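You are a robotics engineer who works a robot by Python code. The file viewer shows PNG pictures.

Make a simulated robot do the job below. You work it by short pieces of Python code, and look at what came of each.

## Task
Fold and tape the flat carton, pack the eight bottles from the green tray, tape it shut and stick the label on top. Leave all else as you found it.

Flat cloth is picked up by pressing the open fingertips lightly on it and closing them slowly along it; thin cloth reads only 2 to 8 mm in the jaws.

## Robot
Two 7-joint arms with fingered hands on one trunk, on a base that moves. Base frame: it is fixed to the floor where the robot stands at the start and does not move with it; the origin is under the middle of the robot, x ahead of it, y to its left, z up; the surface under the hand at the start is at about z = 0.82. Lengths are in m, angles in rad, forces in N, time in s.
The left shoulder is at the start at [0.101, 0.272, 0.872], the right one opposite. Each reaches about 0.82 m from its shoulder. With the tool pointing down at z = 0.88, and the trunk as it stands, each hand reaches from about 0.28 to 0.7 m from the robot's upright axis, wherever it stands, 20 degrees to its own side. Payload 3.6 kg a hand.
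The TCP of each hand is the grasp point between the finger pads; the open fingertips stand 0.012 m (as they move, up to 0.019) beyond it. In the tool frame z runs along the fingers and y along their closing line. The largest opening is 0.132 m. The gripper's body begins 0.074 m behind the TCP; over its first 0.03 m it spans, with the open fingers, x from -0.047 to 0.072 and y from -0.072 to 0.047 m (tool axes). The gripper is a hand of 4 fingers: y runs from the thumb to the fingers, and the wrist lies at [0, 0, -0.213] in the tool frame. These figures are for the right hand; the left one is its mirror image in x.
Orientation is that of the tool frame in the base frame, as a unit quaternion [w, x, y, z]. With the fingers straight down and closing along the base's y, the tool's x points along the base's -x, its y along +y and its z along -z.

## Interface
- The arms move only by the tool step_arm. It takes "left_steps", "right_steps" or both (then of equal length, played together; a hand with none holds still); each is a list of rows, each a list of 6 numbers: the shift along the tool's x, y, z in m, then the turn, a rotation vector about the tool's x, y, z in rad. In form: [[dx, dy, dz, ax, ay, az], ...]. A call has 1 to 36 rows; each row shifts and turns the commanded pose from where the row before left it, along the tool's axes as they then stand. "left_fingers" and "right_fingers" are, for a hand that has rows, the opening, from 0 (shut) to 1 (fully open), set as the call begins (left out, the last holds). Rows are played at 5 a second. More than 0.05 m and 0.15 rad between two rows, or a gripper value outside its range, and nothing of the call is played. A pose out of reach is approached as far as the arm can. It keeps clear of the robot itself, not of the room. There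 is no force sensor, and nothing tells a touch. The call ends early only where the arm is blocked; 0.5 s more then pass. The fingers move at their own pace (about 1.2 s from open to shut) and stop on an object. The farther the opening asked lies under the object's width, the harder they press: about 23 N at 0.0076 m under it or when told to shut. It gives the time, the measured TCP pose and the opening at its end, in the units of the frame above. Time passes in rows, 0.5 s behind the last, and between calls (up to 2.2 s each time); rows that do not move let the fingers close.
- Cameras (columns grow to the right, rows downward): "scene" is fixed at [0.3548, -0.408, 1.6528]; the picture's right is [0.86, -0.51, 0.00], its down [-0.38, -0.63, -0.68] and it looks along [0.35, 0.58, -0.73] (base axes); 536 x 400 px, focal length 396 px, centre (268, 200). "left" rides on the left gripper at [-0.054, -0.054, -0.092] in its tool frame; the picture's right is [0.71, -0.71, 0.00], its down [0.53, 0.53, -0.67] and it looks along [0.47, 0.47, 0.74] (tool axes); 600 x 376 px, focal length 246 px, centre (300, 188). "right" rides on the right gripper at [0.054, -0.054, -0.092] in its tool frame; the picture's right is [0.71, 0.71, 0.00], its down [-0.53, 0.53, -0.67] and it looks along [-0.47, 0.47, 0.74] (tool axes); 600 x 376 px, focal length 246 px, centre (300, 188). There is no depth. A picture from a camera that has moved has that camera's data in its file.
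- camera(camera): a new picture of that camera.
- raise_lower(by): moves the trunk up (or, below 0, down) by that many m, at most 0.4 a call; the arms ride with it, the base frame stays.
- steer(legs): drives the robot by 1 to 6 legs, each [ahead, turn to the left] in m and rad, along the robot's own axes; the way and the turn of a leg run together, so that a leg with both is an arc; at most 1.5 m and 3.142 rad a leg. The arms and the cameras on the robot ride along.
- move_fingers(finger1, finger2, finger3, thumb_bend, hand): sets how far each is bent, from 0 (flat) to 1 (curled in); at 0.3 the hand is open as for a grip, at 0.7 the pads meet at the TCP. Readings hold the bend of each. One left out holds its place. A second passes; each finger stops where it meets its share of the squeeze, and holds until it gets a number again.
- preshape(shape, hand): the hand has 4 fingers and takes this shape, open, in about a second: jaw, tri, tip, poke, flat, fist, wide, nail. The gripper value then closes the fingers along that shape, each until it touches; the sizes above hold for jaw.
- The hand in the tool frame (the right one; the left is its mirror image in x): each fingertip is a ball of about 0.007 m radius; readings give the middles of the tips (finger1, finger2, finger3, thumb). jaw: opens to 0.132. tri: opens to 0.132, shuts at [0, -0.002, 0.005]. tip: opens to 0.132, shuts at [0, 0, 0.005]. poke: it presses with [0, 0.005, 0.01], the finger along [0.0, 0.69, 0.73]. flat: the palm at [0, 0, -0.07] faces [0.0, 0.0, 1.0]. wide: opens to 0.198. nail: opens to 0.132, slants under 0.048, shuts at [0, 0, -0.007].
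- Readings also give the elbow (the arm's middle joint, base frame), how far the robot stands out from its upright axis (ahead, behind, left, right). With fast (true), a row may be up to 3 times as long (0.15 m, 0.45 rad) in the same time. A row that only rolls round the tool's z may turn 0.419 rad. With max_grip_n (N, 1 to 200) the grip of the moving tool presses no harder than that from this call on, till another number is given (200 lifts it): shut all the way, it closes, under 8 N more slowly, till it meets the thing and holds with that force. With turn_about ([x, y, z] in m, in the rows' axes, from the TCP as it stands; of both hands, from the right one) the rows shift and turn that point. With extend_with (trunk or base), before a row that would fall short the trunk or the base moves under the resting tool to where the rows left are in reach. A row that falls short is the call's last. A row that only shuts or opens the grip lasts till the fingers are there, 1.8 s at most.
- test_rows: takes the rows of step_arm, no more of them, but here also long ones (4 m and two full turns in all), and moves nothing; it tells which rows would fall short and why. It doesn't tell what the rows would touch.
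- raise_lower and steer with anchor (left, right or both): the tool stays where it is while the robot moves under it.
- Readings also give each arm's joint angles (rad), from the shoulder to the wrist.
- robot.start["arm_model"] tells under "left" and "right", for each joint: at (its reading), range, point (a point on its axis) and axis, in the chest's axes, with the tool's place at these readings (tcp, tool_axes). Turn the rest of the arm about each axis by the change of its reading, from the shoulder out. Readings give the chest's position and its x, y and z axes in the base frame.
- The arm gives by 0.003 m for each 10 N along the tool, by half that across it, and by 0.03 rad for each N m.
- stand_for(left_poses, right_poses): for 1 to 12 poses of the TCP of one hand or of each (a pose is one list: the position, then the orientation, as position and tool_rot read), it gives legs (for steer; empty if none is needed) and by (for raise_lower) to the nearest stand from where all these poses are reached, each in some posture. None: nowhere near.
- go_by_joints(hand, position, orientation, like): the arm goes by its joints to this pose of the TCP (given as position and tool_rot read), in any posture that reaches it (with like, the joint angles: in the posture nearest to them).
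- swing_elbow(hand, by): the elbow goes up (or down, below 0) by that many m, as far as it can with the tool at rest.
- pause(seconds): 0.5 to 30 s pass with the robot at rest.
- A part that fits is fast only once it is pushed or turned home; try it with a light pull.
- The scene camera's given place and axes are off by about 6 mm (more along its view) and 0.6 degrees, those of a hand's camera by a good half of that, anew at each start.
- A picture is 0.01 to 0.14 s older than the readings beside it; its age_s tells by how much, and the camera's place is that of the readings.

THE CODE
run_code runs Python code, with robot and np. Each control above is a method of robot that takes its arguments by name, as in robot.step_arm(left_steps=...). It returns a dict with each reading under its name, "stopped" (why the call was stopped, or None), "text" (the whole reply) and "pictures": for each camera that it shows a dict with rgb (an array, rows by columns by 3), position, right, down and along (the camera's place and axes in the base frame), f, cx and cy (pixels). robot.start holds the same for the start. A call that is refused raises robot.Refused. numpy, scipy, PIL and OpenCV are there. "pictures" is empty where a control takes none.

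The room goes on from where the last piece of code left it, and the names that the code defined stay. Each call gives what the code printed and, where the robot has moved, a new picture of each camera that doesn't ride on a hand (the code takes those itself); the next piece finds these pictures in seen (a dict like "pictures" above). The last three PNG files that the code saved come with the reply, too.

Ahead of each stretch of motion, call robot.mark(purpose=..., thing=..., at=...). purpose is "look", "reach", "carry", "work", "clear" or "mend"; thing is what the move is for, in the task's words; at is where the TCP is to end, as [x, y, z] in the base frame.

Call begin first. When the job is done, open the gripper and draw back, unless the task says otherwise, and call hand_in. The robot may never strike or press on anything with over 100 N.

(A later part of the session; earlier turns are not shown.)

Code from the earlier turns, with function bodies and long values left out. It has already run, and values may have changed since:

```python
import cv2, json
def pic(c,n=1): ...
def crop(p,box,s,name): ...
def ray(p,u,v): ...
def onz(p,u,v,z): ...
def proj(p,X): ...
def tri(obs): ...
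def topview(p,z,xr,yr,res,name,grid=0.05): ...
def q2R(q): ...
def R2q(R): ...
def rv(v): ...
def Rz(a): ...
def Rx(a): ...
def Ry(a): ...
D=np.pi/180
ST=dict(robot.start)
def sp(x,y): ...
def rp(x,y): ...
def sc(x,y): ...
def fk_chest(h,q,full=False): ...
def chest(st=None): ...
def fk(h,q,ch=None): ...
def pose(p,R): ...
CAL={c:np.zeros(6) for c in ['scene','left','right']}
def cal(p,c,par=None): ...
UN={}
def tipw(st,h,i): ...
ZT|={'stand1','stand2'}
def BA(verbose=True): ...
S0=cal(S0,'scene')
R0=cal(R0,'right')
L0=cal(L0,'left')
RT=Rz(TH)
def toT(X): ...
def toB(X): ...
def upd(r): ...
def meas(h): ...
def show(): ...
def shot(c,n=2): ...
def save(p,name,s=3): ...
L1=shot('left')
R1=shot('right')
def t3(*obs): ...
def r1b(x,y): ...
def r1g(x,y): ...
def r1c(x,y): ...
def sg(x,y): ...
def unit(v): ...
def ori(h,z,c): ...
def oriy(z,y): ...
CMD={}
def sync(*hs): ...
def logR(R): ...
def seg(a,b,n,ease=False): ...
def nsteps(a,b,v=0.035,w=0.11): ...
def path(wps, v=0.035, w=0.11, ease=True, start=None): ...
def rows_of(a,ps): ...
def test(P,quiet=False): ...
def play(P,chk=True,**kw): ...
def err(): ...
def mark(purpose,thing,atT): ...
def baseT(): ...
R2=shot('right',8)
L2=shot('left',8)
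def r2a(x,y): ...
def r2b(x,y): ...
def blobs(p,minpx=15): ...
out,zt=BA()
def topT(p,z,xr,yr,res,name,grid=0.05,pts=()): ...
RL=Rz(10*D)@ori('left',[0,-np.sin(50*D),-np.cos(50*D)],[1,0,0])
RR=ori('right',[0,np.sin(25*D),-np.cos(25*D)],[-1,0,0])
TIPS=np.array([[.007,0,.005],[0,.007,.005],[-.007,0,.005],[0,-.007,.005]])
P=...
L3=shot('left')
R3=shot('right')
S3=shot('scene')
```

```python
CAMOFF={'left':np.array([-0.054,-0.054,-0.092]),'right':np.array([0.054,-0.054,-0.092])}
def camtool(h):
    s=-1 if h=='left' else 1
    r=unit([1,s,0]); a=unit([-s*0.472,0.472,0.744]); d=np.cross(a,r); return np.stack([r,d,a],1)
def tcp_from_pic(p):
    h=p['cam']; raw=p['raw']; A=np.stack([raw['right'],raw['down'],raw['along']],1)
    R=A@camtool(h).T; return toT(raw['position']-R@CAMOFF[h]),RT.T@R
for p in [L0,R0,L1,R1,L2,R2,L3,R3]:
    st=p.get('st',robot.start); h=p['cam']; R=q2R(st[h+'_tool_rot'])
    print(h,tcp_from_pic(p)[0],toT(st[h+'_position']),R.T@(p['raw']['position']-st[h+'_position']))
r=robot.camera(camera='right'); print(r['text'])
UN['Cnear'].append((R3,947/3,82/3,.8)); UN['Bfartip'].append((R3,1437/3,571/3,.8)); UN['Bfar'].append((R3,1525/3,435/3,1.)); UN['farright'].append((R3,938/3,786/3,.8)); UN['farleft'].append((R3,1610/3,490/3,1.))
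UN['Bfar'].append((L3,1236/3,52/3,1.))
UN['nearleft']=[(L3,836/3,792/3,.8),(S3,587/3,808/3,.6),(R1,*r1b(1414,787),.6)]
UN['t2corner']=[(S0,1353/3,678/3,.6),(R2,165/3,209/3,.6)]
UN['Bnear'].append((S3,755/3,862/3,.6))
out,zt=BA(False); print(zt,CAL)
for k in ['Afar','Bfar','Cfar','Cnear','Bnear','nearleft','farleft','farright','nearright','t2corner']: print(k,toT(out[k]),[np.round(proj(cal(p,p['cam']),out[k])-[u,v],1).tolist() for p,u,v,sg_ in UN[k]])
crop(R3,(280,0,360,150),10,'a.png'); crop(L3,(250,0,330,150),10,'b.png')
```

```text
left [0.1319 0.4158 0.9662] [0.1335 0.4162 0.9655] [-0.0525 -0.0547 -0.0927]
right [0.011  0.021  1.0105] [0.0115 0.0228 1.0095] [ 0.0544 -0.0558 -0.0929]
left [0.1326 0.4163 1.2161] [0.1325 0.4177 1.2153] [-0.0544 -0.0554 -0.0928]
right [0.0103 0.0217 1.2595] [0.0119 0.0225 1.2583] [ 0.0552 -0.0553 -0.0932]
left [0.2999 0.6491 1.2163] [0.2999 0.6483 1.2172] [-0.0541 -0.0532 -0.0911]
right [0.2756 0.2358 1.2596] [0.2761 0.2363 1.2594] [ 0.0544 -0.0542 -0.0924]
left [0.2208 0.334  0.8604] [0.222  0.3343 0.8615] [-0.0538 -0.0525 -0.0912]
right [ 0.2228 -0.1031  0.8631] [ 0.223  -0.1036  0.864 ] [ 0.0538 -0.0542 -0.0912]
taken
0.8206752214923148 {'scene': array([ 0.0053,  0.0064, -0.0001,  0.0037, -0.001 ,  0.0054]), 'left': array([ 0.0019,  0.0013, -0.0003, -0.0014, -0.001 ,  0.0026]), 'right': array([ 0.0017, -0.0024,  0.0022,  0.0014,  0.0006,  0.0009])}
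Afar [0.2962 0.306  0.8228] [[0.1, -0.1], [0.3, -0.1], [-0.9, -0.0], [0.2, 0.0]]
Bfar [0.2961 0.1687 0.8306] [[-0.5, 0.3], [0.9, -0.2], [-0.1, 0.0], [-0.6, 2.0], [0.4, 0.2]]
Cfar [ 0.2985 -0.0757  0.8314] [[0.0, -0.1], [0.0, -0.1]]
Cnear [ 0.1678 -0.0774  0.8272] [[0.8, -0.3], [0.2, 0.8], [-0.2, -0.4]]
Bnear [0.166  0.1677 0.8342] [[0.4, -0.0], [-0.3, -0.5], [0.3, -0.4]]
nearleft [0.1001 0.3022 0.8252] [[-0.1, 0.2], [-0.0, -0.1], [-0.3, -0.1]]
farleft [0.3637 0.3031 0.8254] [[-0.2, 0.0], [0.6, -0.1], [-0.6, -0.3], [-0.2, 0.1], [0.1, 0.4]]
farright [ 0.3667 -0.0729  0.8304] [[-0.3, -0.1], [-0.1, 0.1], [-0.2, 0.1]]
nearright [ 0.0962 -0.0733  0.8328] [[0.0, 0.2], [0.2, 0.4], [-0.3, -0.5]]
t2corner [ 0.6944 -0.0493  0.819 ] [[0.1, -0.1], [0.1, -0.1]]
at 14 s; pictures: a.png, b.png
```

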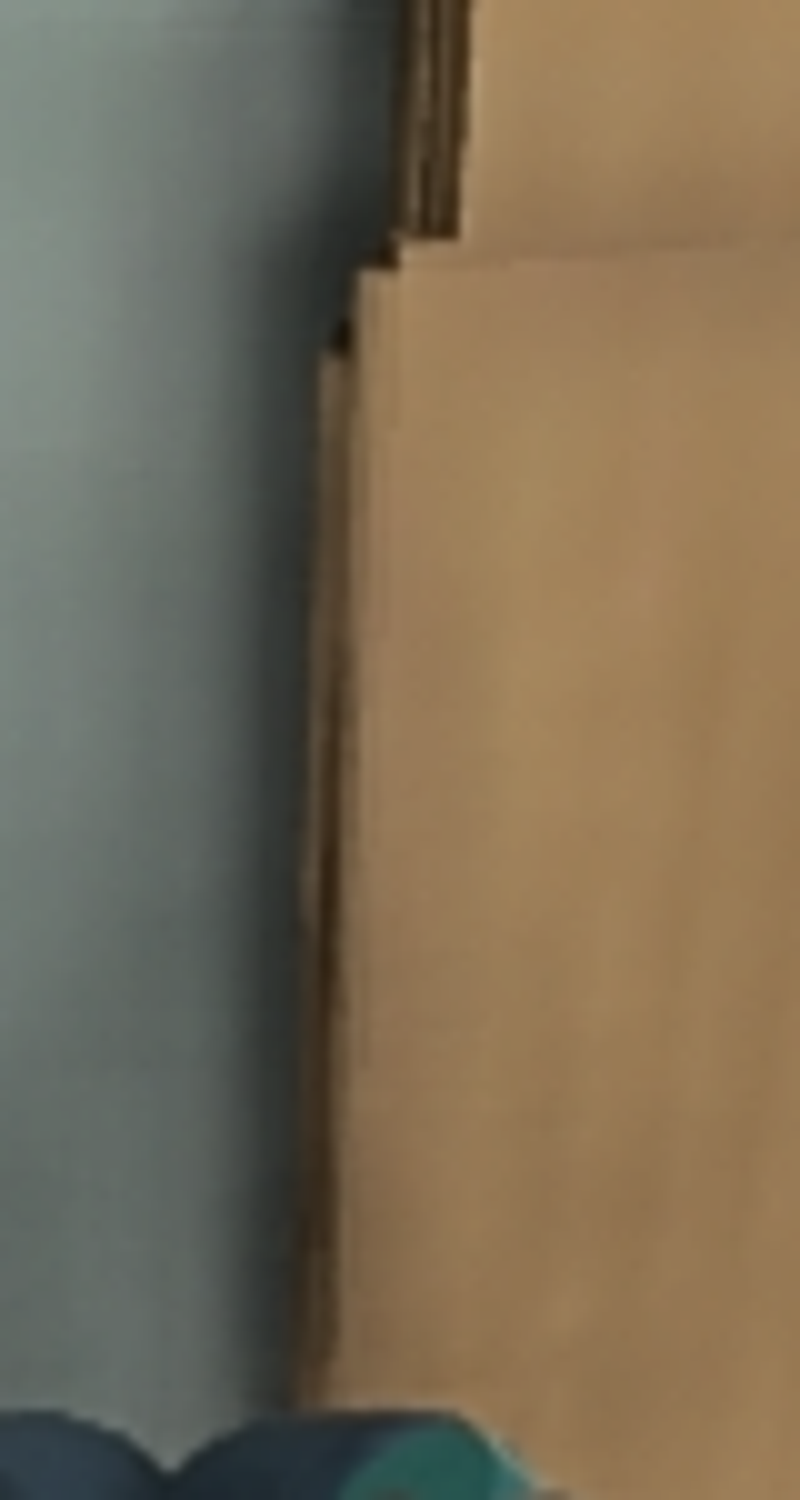

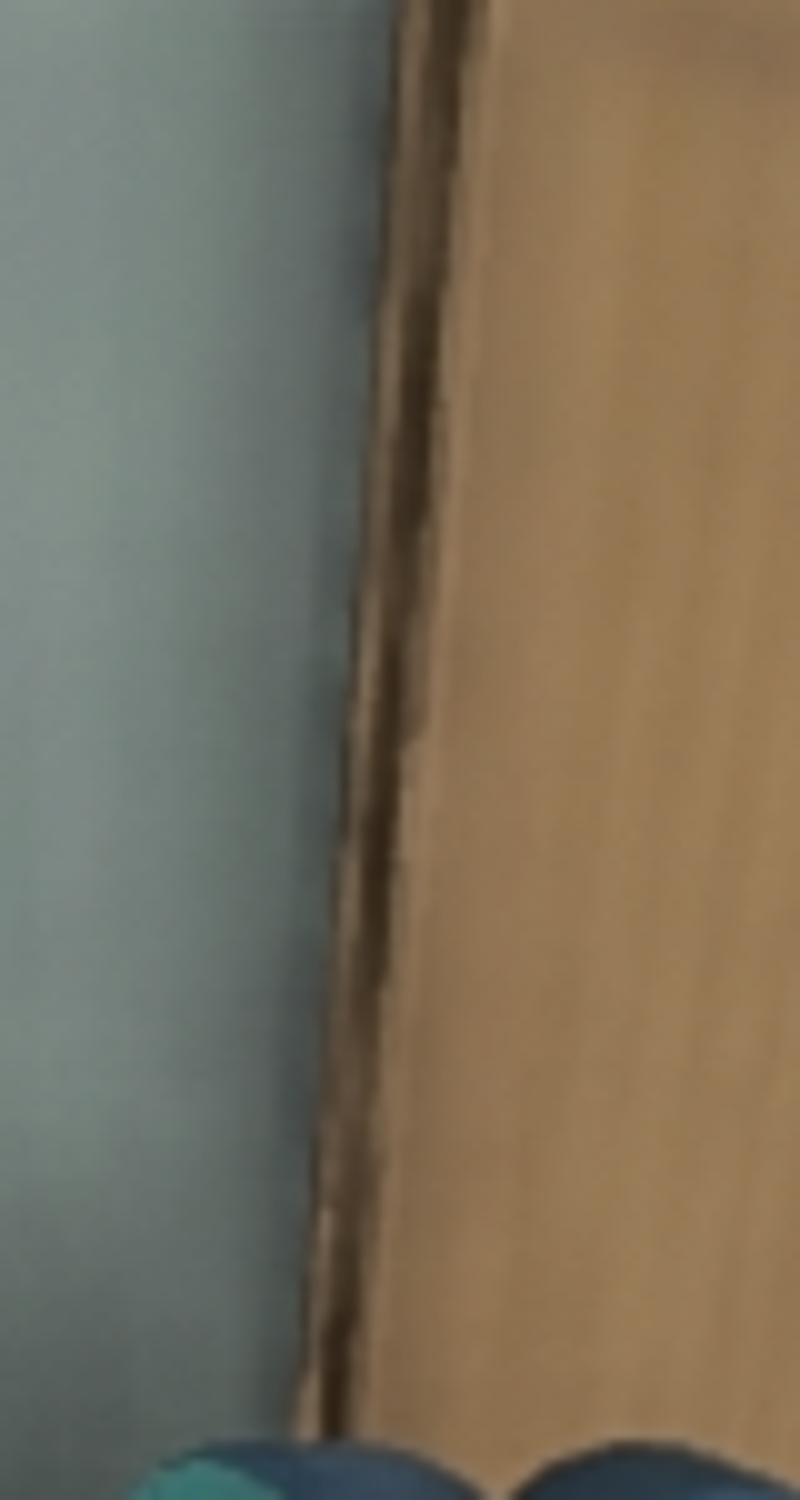

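```python
for p in [L0,L1,L2,L3,shot('left',1),R0,R1,R2,R3,shot('right',1)]:
    st=p.get('st',robot.start); h=p['cam']; a,R=tcp_from_pic(p)
    print(h,a,logR(R@(RT.T@q2R(st[h+'_tool_rot'])).T),logR(R@CMD[h][1].T))
print(ST['text'] if 'text' in ST else '')
```

```text
left [0.1319 0.4158 0.9662] [ 0.0004  0.0002 -0.0003] [ 0.8453 -0.3622 -1.0856]
left [0.1326 0.4163 1.2161] [ 0.0003  0.0009 -0.0015] [ 0.8442 -0.3665 -1.0849]
left [0.2999 0.6491 1.2163] [ 0.      0.0004 -0.    ] [ 0.8668 -0.253  -0.8642]
left [0.2208 0.334  0.8604] [-0.0009  0.0005  0.0014] [0.0025 0.0024 0.001 ]
left [0.2208 0.334  0.8604] [-0.0009  0.0005  0.0014] [0.0025 0.0024 0.001 ]
right [0.011  0.021  1.0105] [-0.002  -0.0026  0.0011] [-0.4255 -0.1276  0.5746]
right [0.0103 0.0217 1.2595] [0.0013 0.0009 0.0014] [-0.4267 -0.1269  0.5751]
right [0.2756 0.2358 1.2596] [-0.0045 -0.0006  0.002 ] [-0.4168 -0.1797  0.8082]
right [ 0.2228 -0.1031  0.8631] [0.0023 0.0017 0.0031] [-0.0031 -0.0017  0.0039]
right [ 0.2228 -0.1031  0.8631] [0.0023 0.0017 0.0031] [-0.0031 -0.0017  0.0039]
time_s: 0.0
left_position: [0.5001, 0.2629, 0.9655]
left_tool_rot: [-0.001, 0.0, 1.0, 0.0]
left_grip_width: 0.1319
left_shape: jaw
left_bend: [0.3, 0.3, 0.3, 0.3]
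left_fingertips: [[-0.0728, 0.0005, 0.005], [0.0004, 0.0734, 0.0059], [0.0735, 0.0, 0.0049], [0.0, -0.0732, 0.005]]
left_joint angles: [2.389, 1.168, -1.395, 1.361, -1.056, 2.011, -0.745]
left_elbow: [0.3076, 0.4327, 1.0456]
right_position: [0.4597, -0.147, 1.0095]
right_tool_rot: [-0.001, 0.0, 1.0, 0.0]
right_grip_width: 0.1319
right_shape: jaw
right_bend: [0.3, 0.3, 0.3, 0.3]
right_fingertips: [[0.0719, -0.0004, 0.004], [-0.0002, 0.0718, 0.0053], [-0.0721, 0.0004, 0.0048], [0.0002, -0.0736, 0.0048]]
right_joint angles: [2.545, 0.925, -1.398, 1.276, 2.227, -2.011, -0.515]
right_elbow: [0.3146, -0.357, 1.0848]
trunk travel left (down, up): [-0.125, 0.551]
robot x, y, heading: [-0.0033, 0.0011, -0.0]
stands out: [0.58, 0.25, 0.501, 0.423]
chest position: [0.0608, -0.0006, 0.8476]
chest axes: [[0.9594, 0.0, -0.282], [0.0, 1.0, 0.0], [0.282, 0.0, 0.9594]]
at 14 s; pictures: none, as the robot has not moved
```

```python
def meas0(h): return toT(ST[h+'_position']), RT.T@q2R(ST[h+'_tool_rot'])
def meas(h):
    p=cal(robot.camera(camera=h)['pictures'][h],h); a,R=tcp_from_pic(p); U,_,Vt=np.linalg.svd(R); return a,U@Vt
def err():
    for h in ['left','right']:
        p,R=meas(h); print(h,'pos',p,'err mm',np.round((p-CMD[h][0])*1000,1),np.round((meas0(h)[0]-CMD[h][0])*1000,1),'rot err',np.round(logR(R@CMD[h][1].T),3),'w',ST[h+'_grip_width'],'q',np.round(ST[h+'_joint angles'],2),'elb z',ST[h+'_elbow'][2])
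def look(s=2.5):
    global Lp,Rp,Sp
    Lp=shot('left');Rp=shot('right');Sp=shot('scene'); save(Lp,'a.png',s);save(Rp,'b.png',s);save(Sp,'c.png',s)
sync()
mark('reach','flat carton',[0.222,-0.091,0.835])
P=path({'left':[([0.222,0.319,0.840],RL),([0.222,0.3155,0.835],RL)],'right':[([0.222,-0.099,0.840],RR),([0.222,-0.096,0.835],RR)]},v=[0.012,0.004])
play(P); err()
look()
```

```text
left pos [0.2218 0.3159 0.8364] err mm [-0.2  0.4  1.4] [-0.4  0.8 -0.6] rot err [-0.003 -0.004  0.   ] w 0.0 q [ 1.99  0.4  -2.29  1.86 -1.08 -0.33  0.62] elb z 1.2168
right pos [ 0.2202 -0.0957  0.8355] err mm [-1.8  0.3  0.5] [-1.3  0.3 -0.2] rot err [-0.004 -0.004  0.002] w 0.0 q [ 1.39  1.68 -1.84  1.64  2.33 -1.   -0.89] elb z 1.1736
at 16 s; pictures: scene, a.png, b.png, c.png
```

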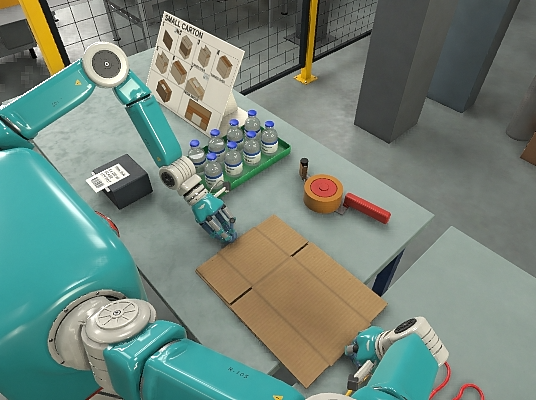

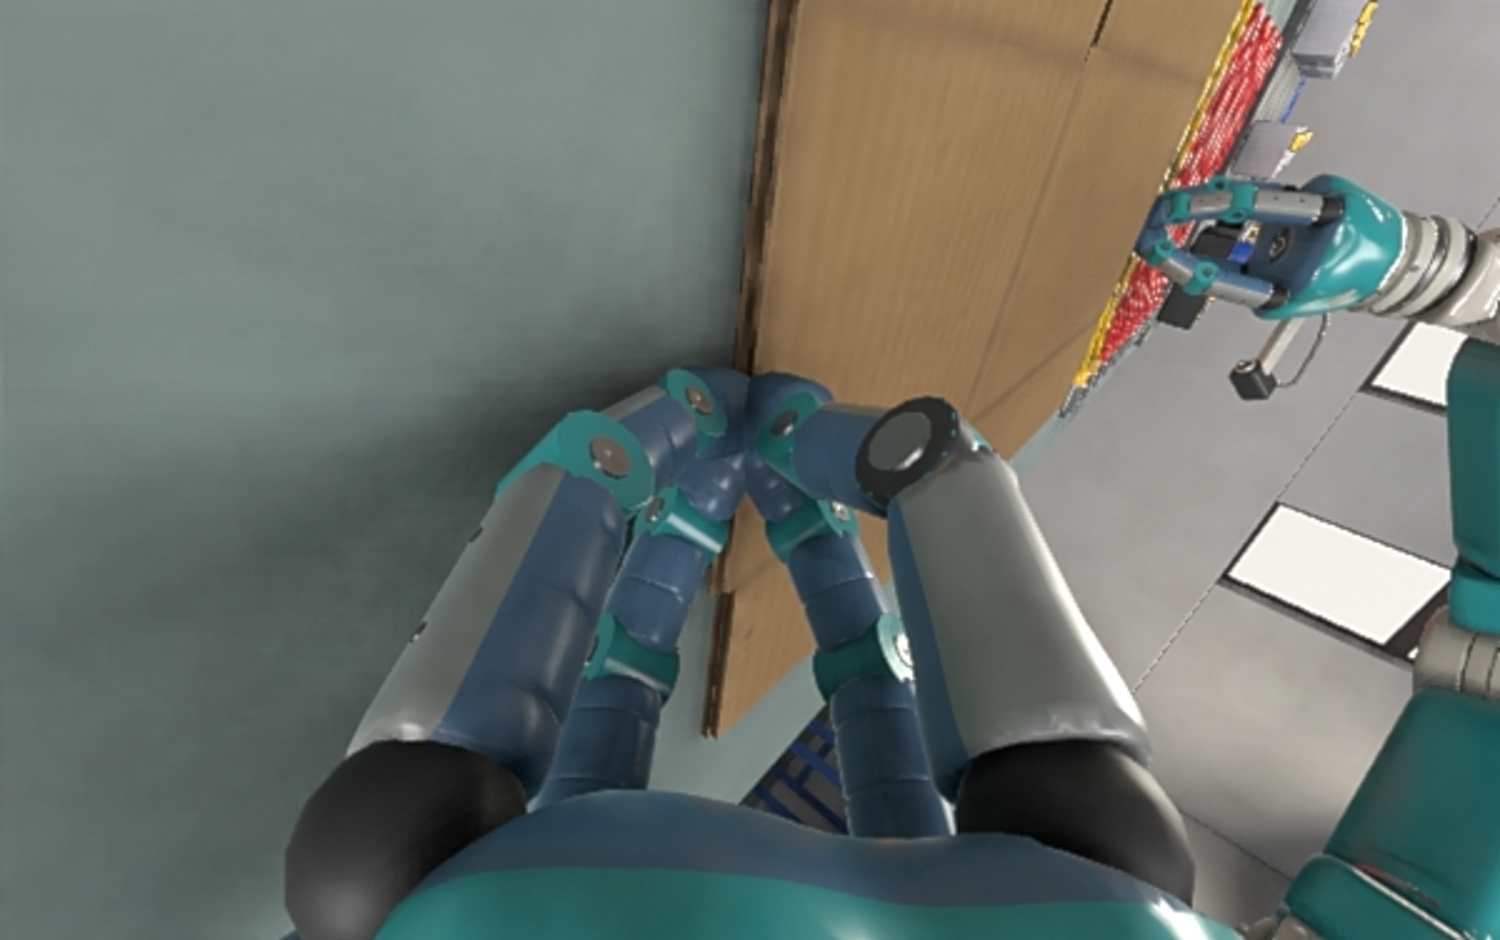

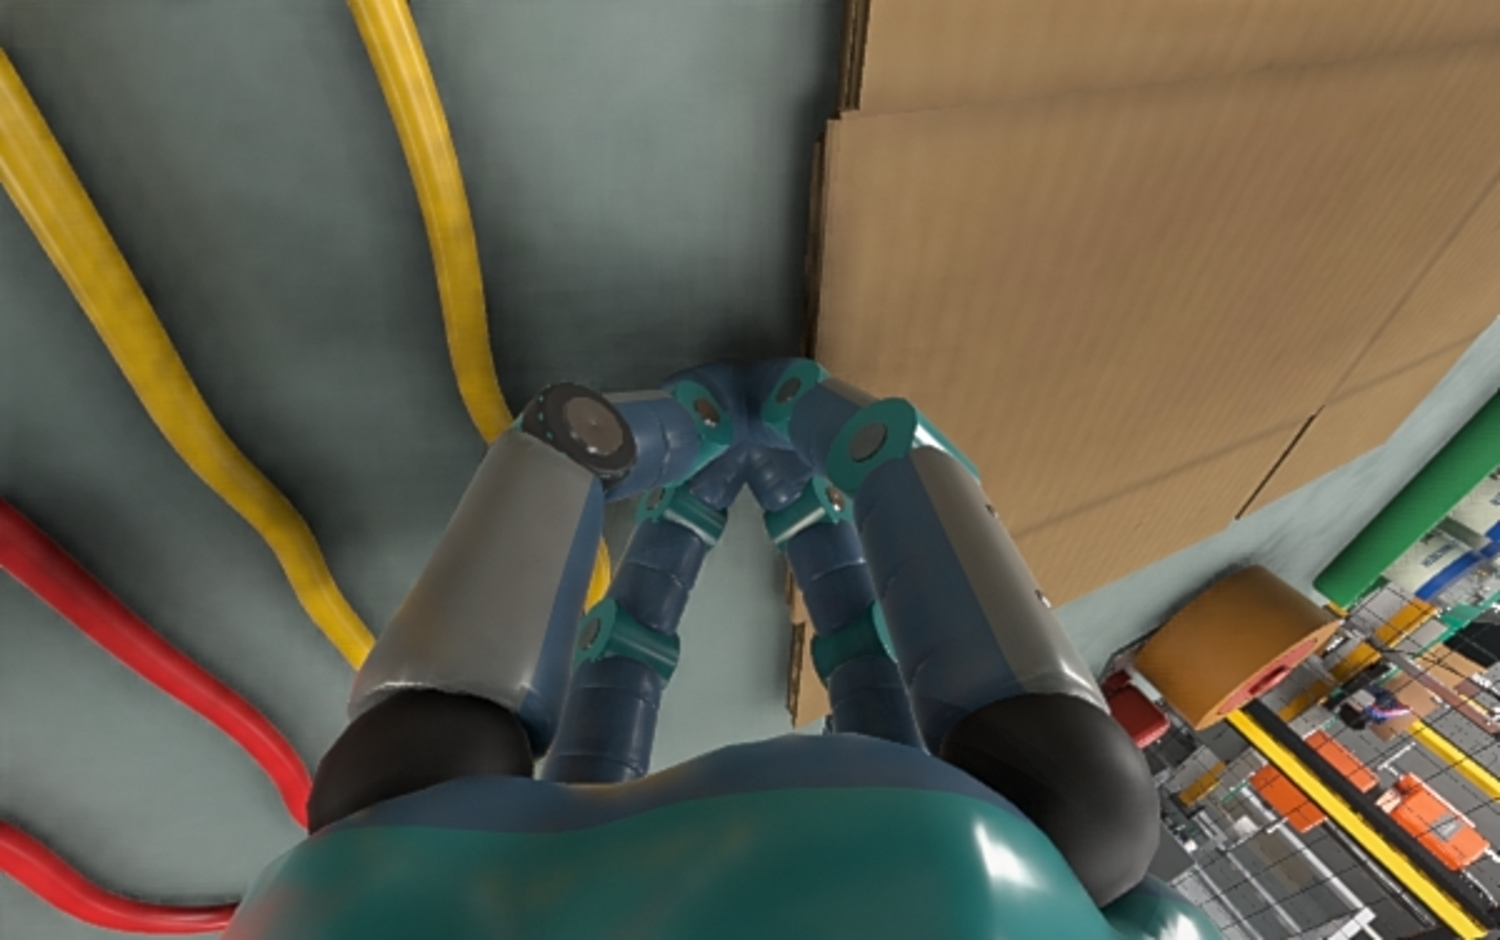

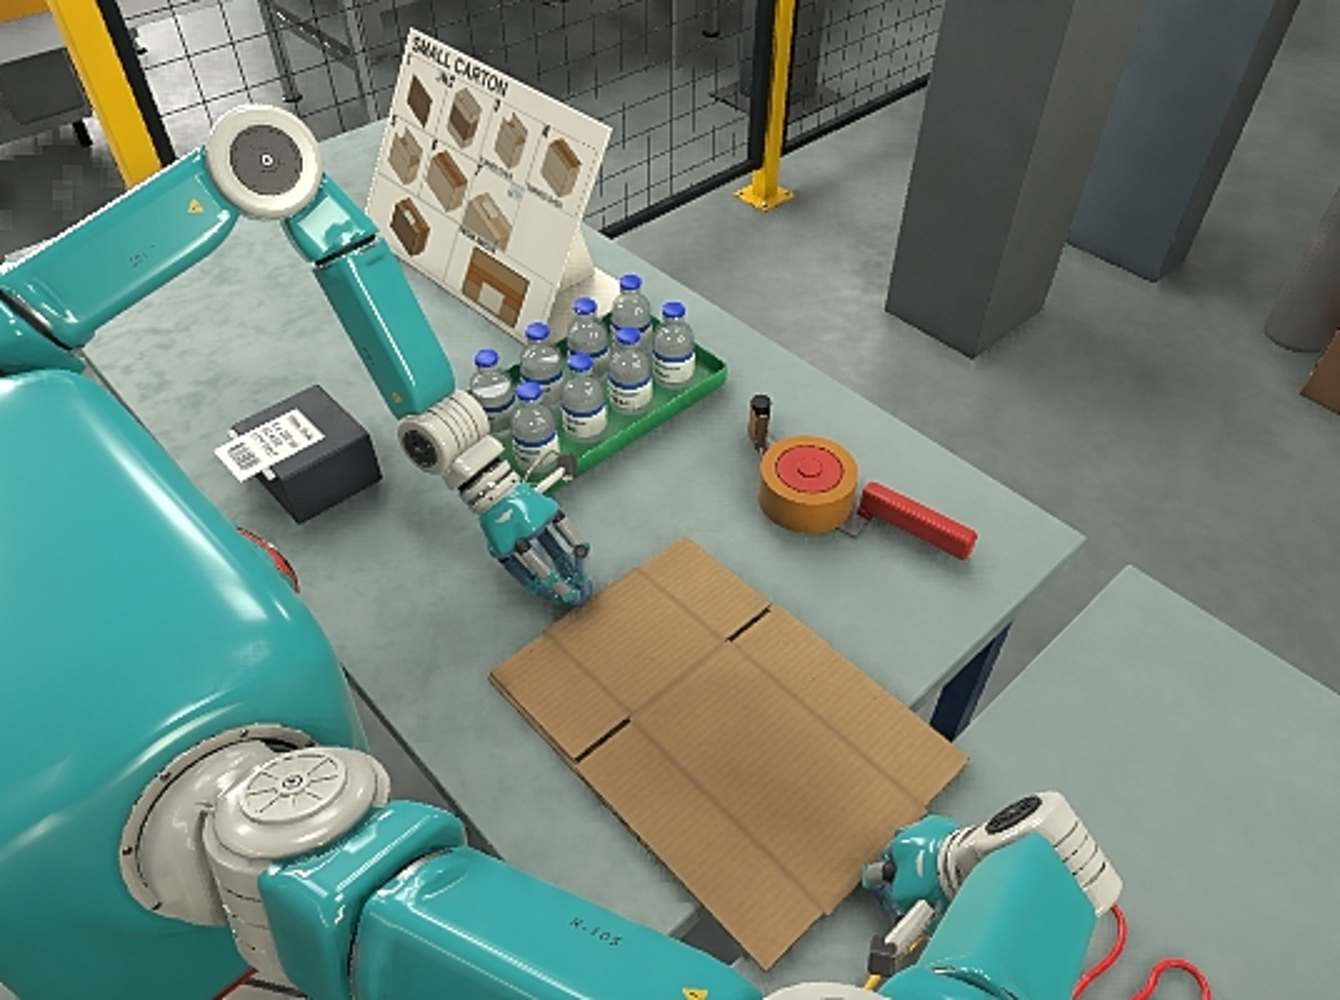

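```python
def meas(h):
    p=cal(robot.camera(camera=h)['pictures'][h],h); a,R=tcp_from_pic(p); b,R2_=meas0(h); U,_,Vt=np.linalg.svd(R+R2_); return (a+b)/2,U@Vt
def err():
    for h in ['left','right']:
        p,R=meas(h); print(h,'pos',p,'err mm',np.round((p-CMD[h][0])*1000,1),'rot err',np.round(logR(R@CMD[h][1].T),3),'w',ST[h+'_grip_width'],'bend',ST[h+'_bend'],'q',np.round(ST[h+'_joint angles'],2),'elb z',ST[h+'_elbow'][2])
mark('work','flat carton',[0.222,-0.080,0.862])
P=path({'right':[([0.222,-0.086,0.835],RR),([0.222,-0.0845,0.845],RR),([0.222,-0.081,0.862],RR)]},v=[0.003,0.004,0.005],ease=False)
play(P); err(); look()
```

```text
left pos [0.2217 0.3188 0.8355] err mm [-0.3  3.3  0.5] rot err [ 0.004 -0.004  0.003] w 0.0 bend [0.7, 0.7, 0.7, 0.71] q [ 1.99  0.4  -2.29  1.86 -1.08 -0.33  0.63] elb z 1.2136
right pos [ 0.2197 -0.0868  0.8602] err mm [-2.3 -5.8 -1.8] rot err [-0.011 -0.001 -0.003] w 0.0 bend [0.7, 0.7, 0.7, 0.7] q [ 1.44  1.72 -1.81  1.7   2.29 -1.05 -0.81] elb z 1.1827
at 19 s; pictures: scene, a.png, b.png, c.png
```

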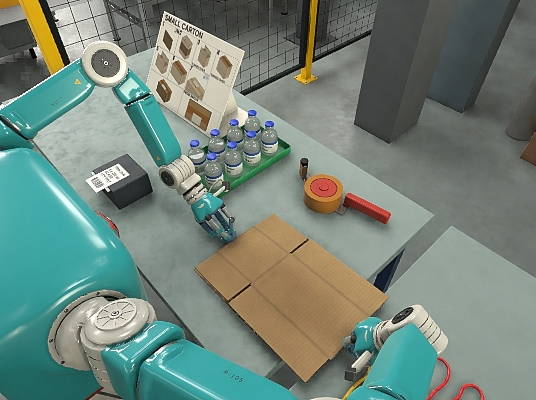

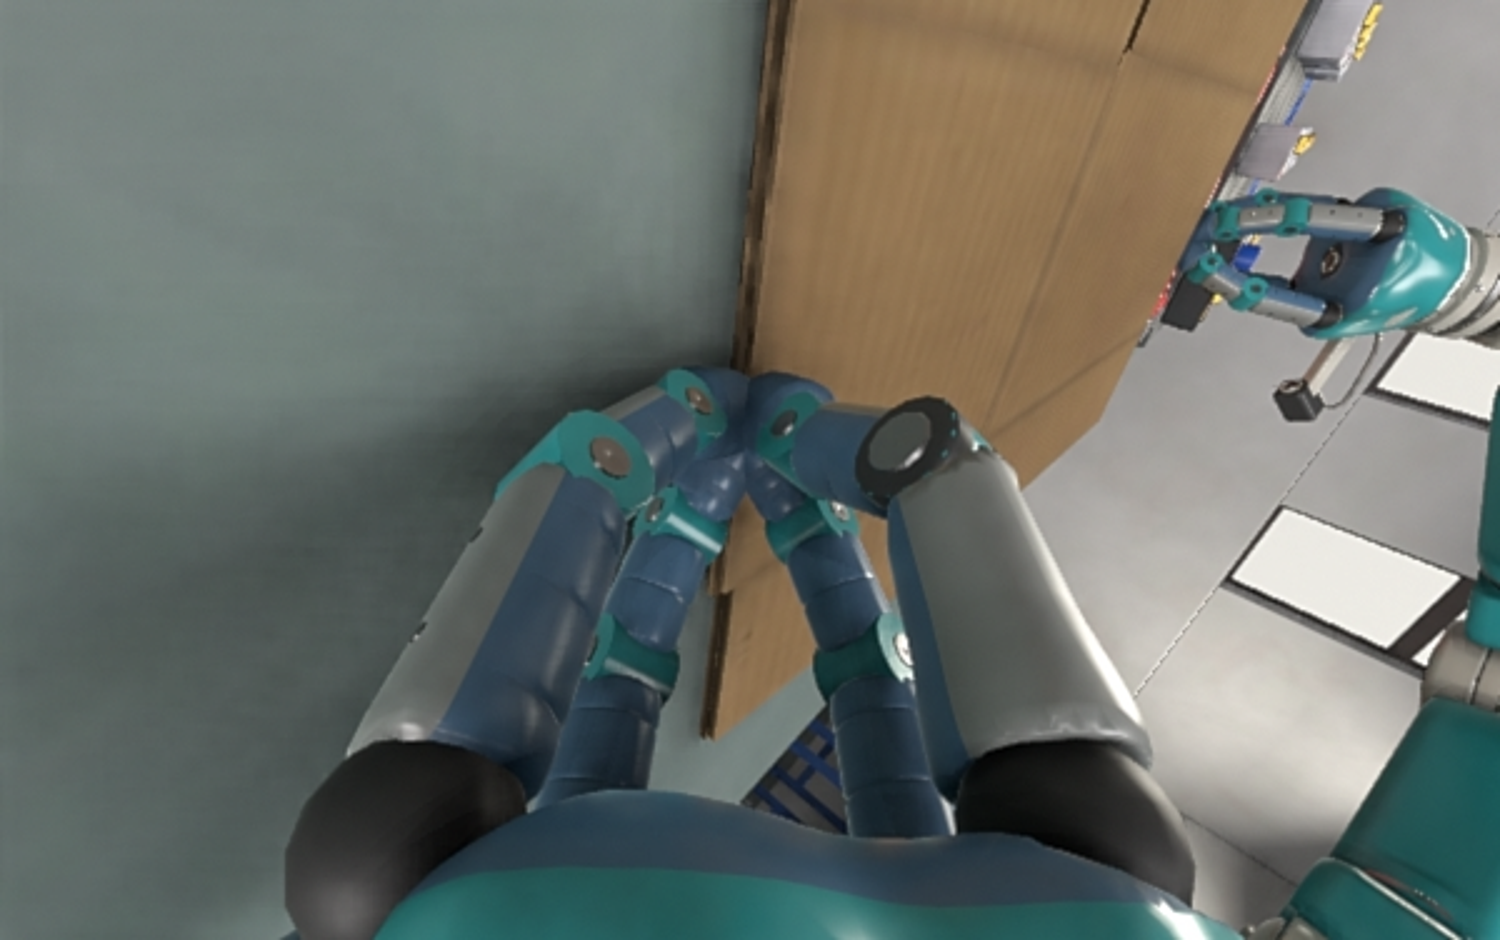

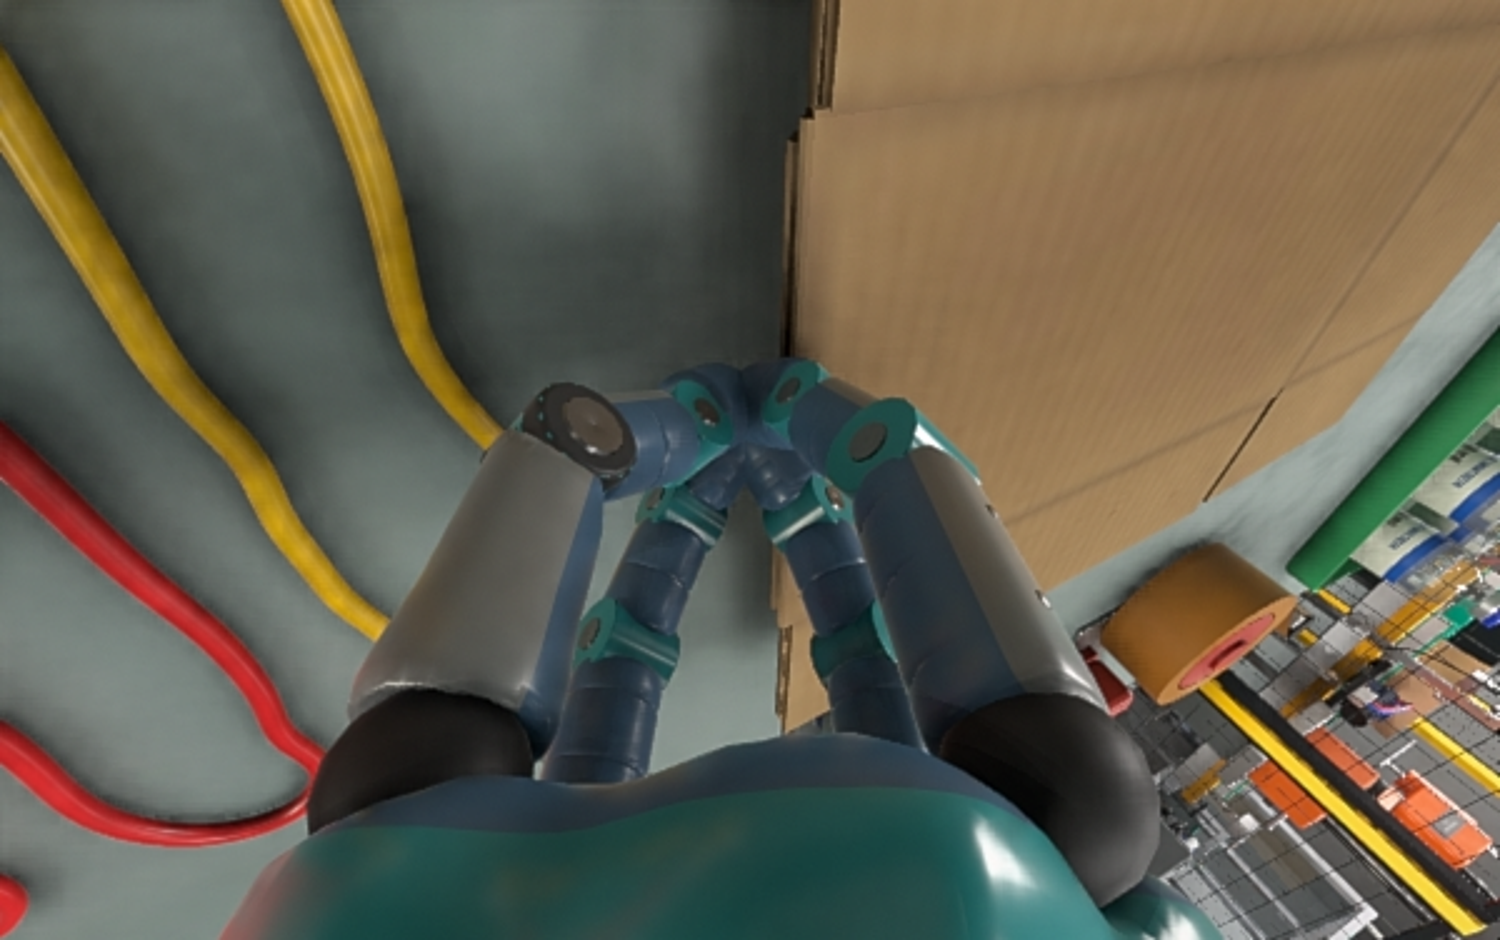

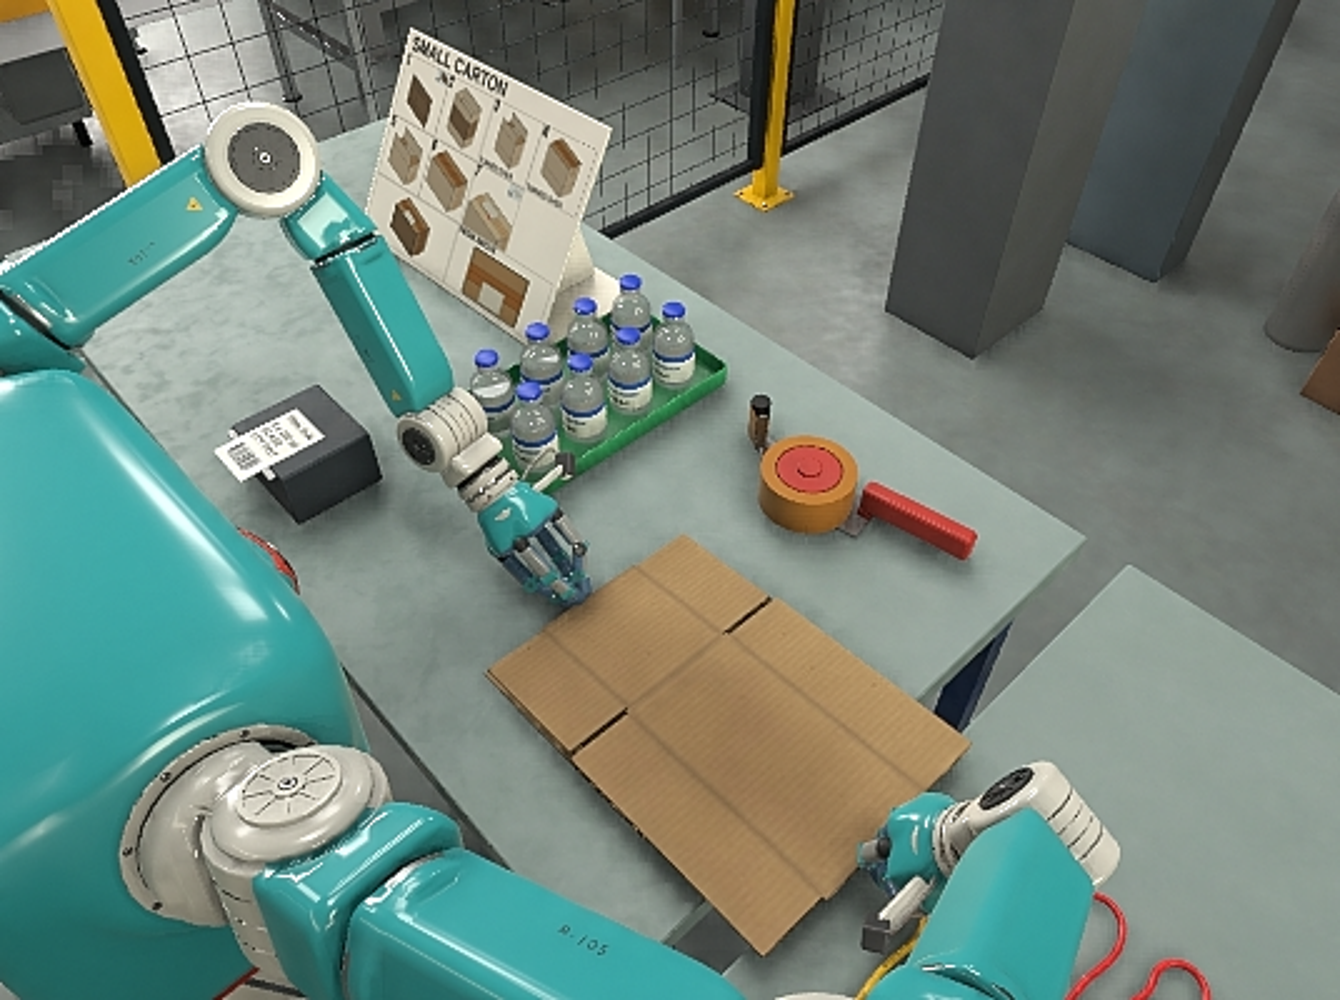

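```python
print('Bfar',t3((Sp,727/2.5,633/2.5),(Lp,1123/2.5,54/2.5),(Rp,1280/2.5,392/2.5)))
print('Cnear',t3((Sp,826/2.5,899/2.5),(Rp,803/2.5,117/2.5)))
print('farright',t3((Sp,971/2.5,743/2.5),(Rp,786/2.5,735/2.5)))
print('nearright',t3((Sp,764/2.5,955/2.5),(Lp,1102/2.5,419/2.5)))
crop(Sp,(185,205,395,390),7,'a.png'); crop(Rp,(290,0,350,150),10,'b.png')
```

```text
Bfar (array([0.2962, 0.1716, 0.8392]), [[-0.6, 0.5], [0.5, -1.2], [0.1, 1.2]])
Cnear (array([ 0.1668, -0.0715,  0.8487]), [[-0.1, 0.3], [0.7, 1.8]])
farright (array([ 0.3663, -0.0694,  0.8551]), [[0.4, 0.2], [1.0, -0.5]])
nearright (array([ 0.0977, -0.069 ,  0.857 ]), [[0.4, -0.2], [-0.3, 0.4]])
at 19 s; pictures: a.png, b.png
```

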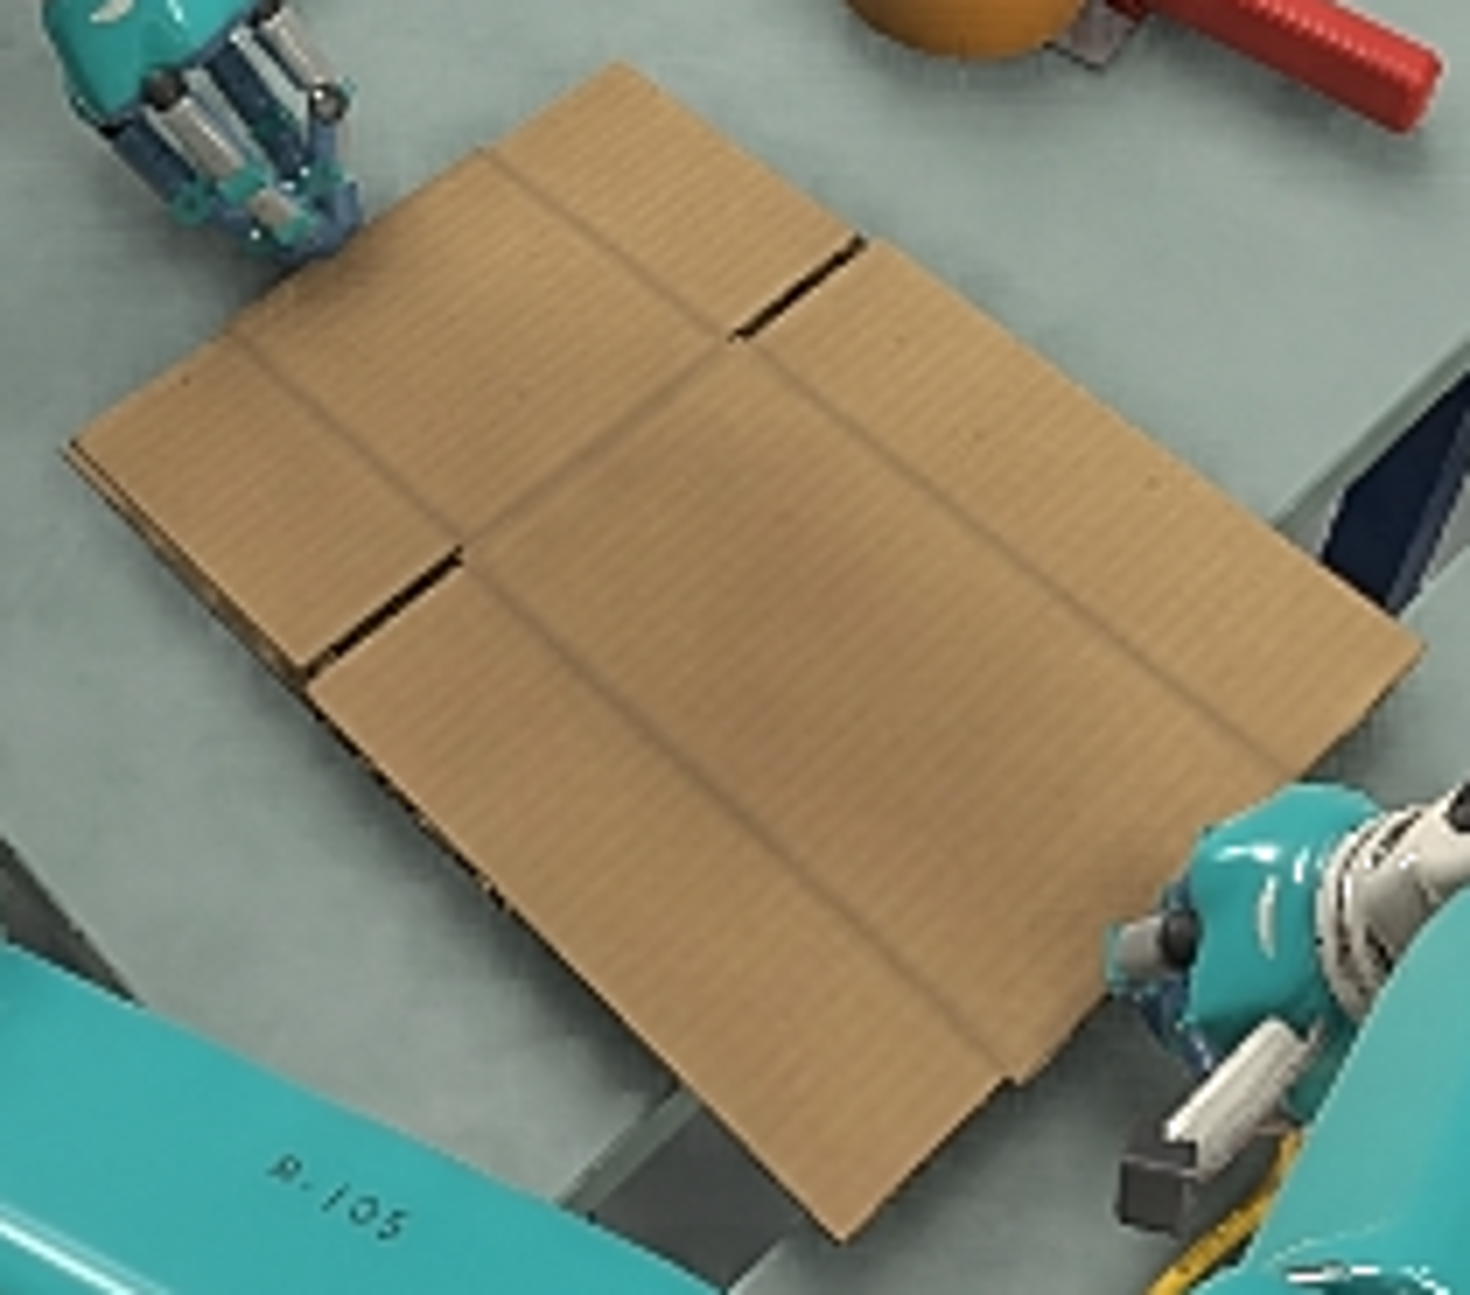

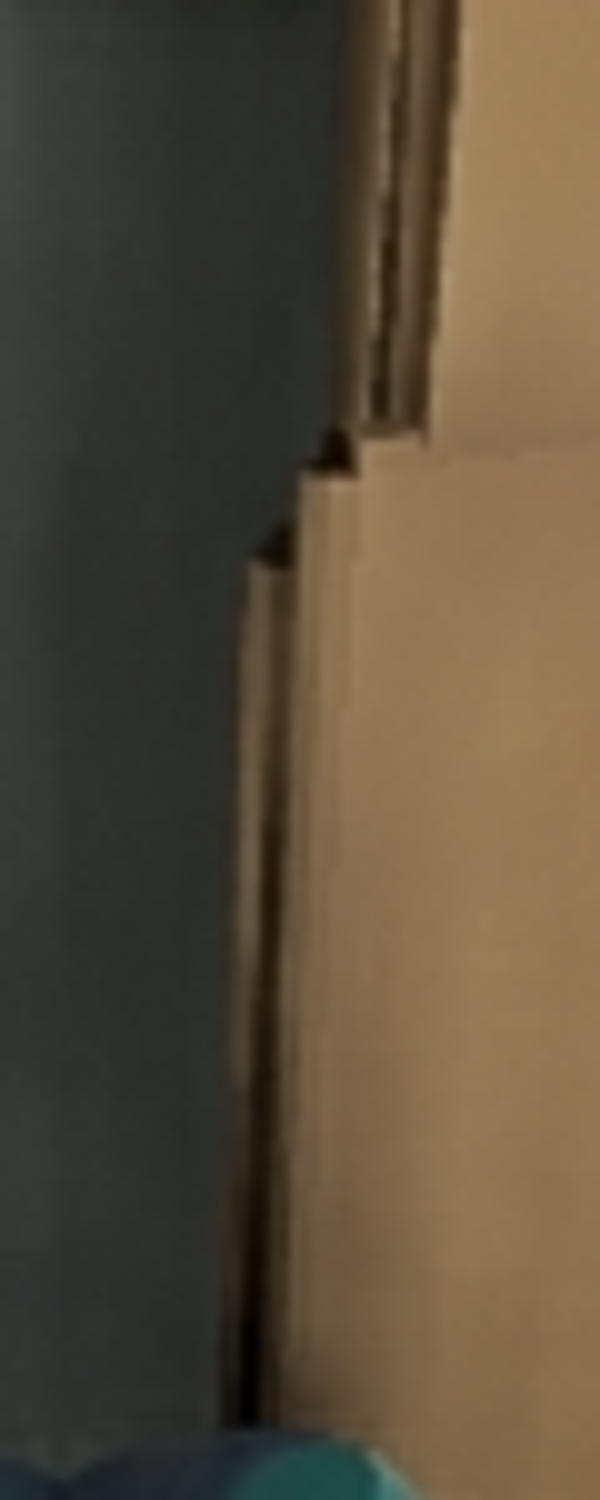

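```python
mark('work','flat carton',[0.222,-0.071,0.892])
P=path({'right':[([0.222,-0.0765,0.890],RR),([0.222,-0.071,0.892],RR)]},v=[0.007,0.002],ease=False)
play(P); err(); look()
```

```text
left pos [0.2221 0.3223 0.8348] err mm [ 0.1  6.8 -0.2] rot err [ 0.01  -0.003  0.004] w 0.0 bend [0.7, 0.7, 0.71, 0.71] q [ 1.99  0.41 -2.29  1.86 -1.09 -0.33  0.63] elb z 1.2167
right pos [ 0.2205 -0.0799  0.8925] err mm [-1.5 -8.9  0.5] rot err [-0.015 -0.004 -0.007] w 0.0 bend [0.7, 0.7, 0.7, 0.7] q [ 1.49  1.76 -1.76  1.73  2.27 -1.12 -0.74] elb z 1.1893
at 21 s; pictures: scene, a.png, b.png, c.png
```

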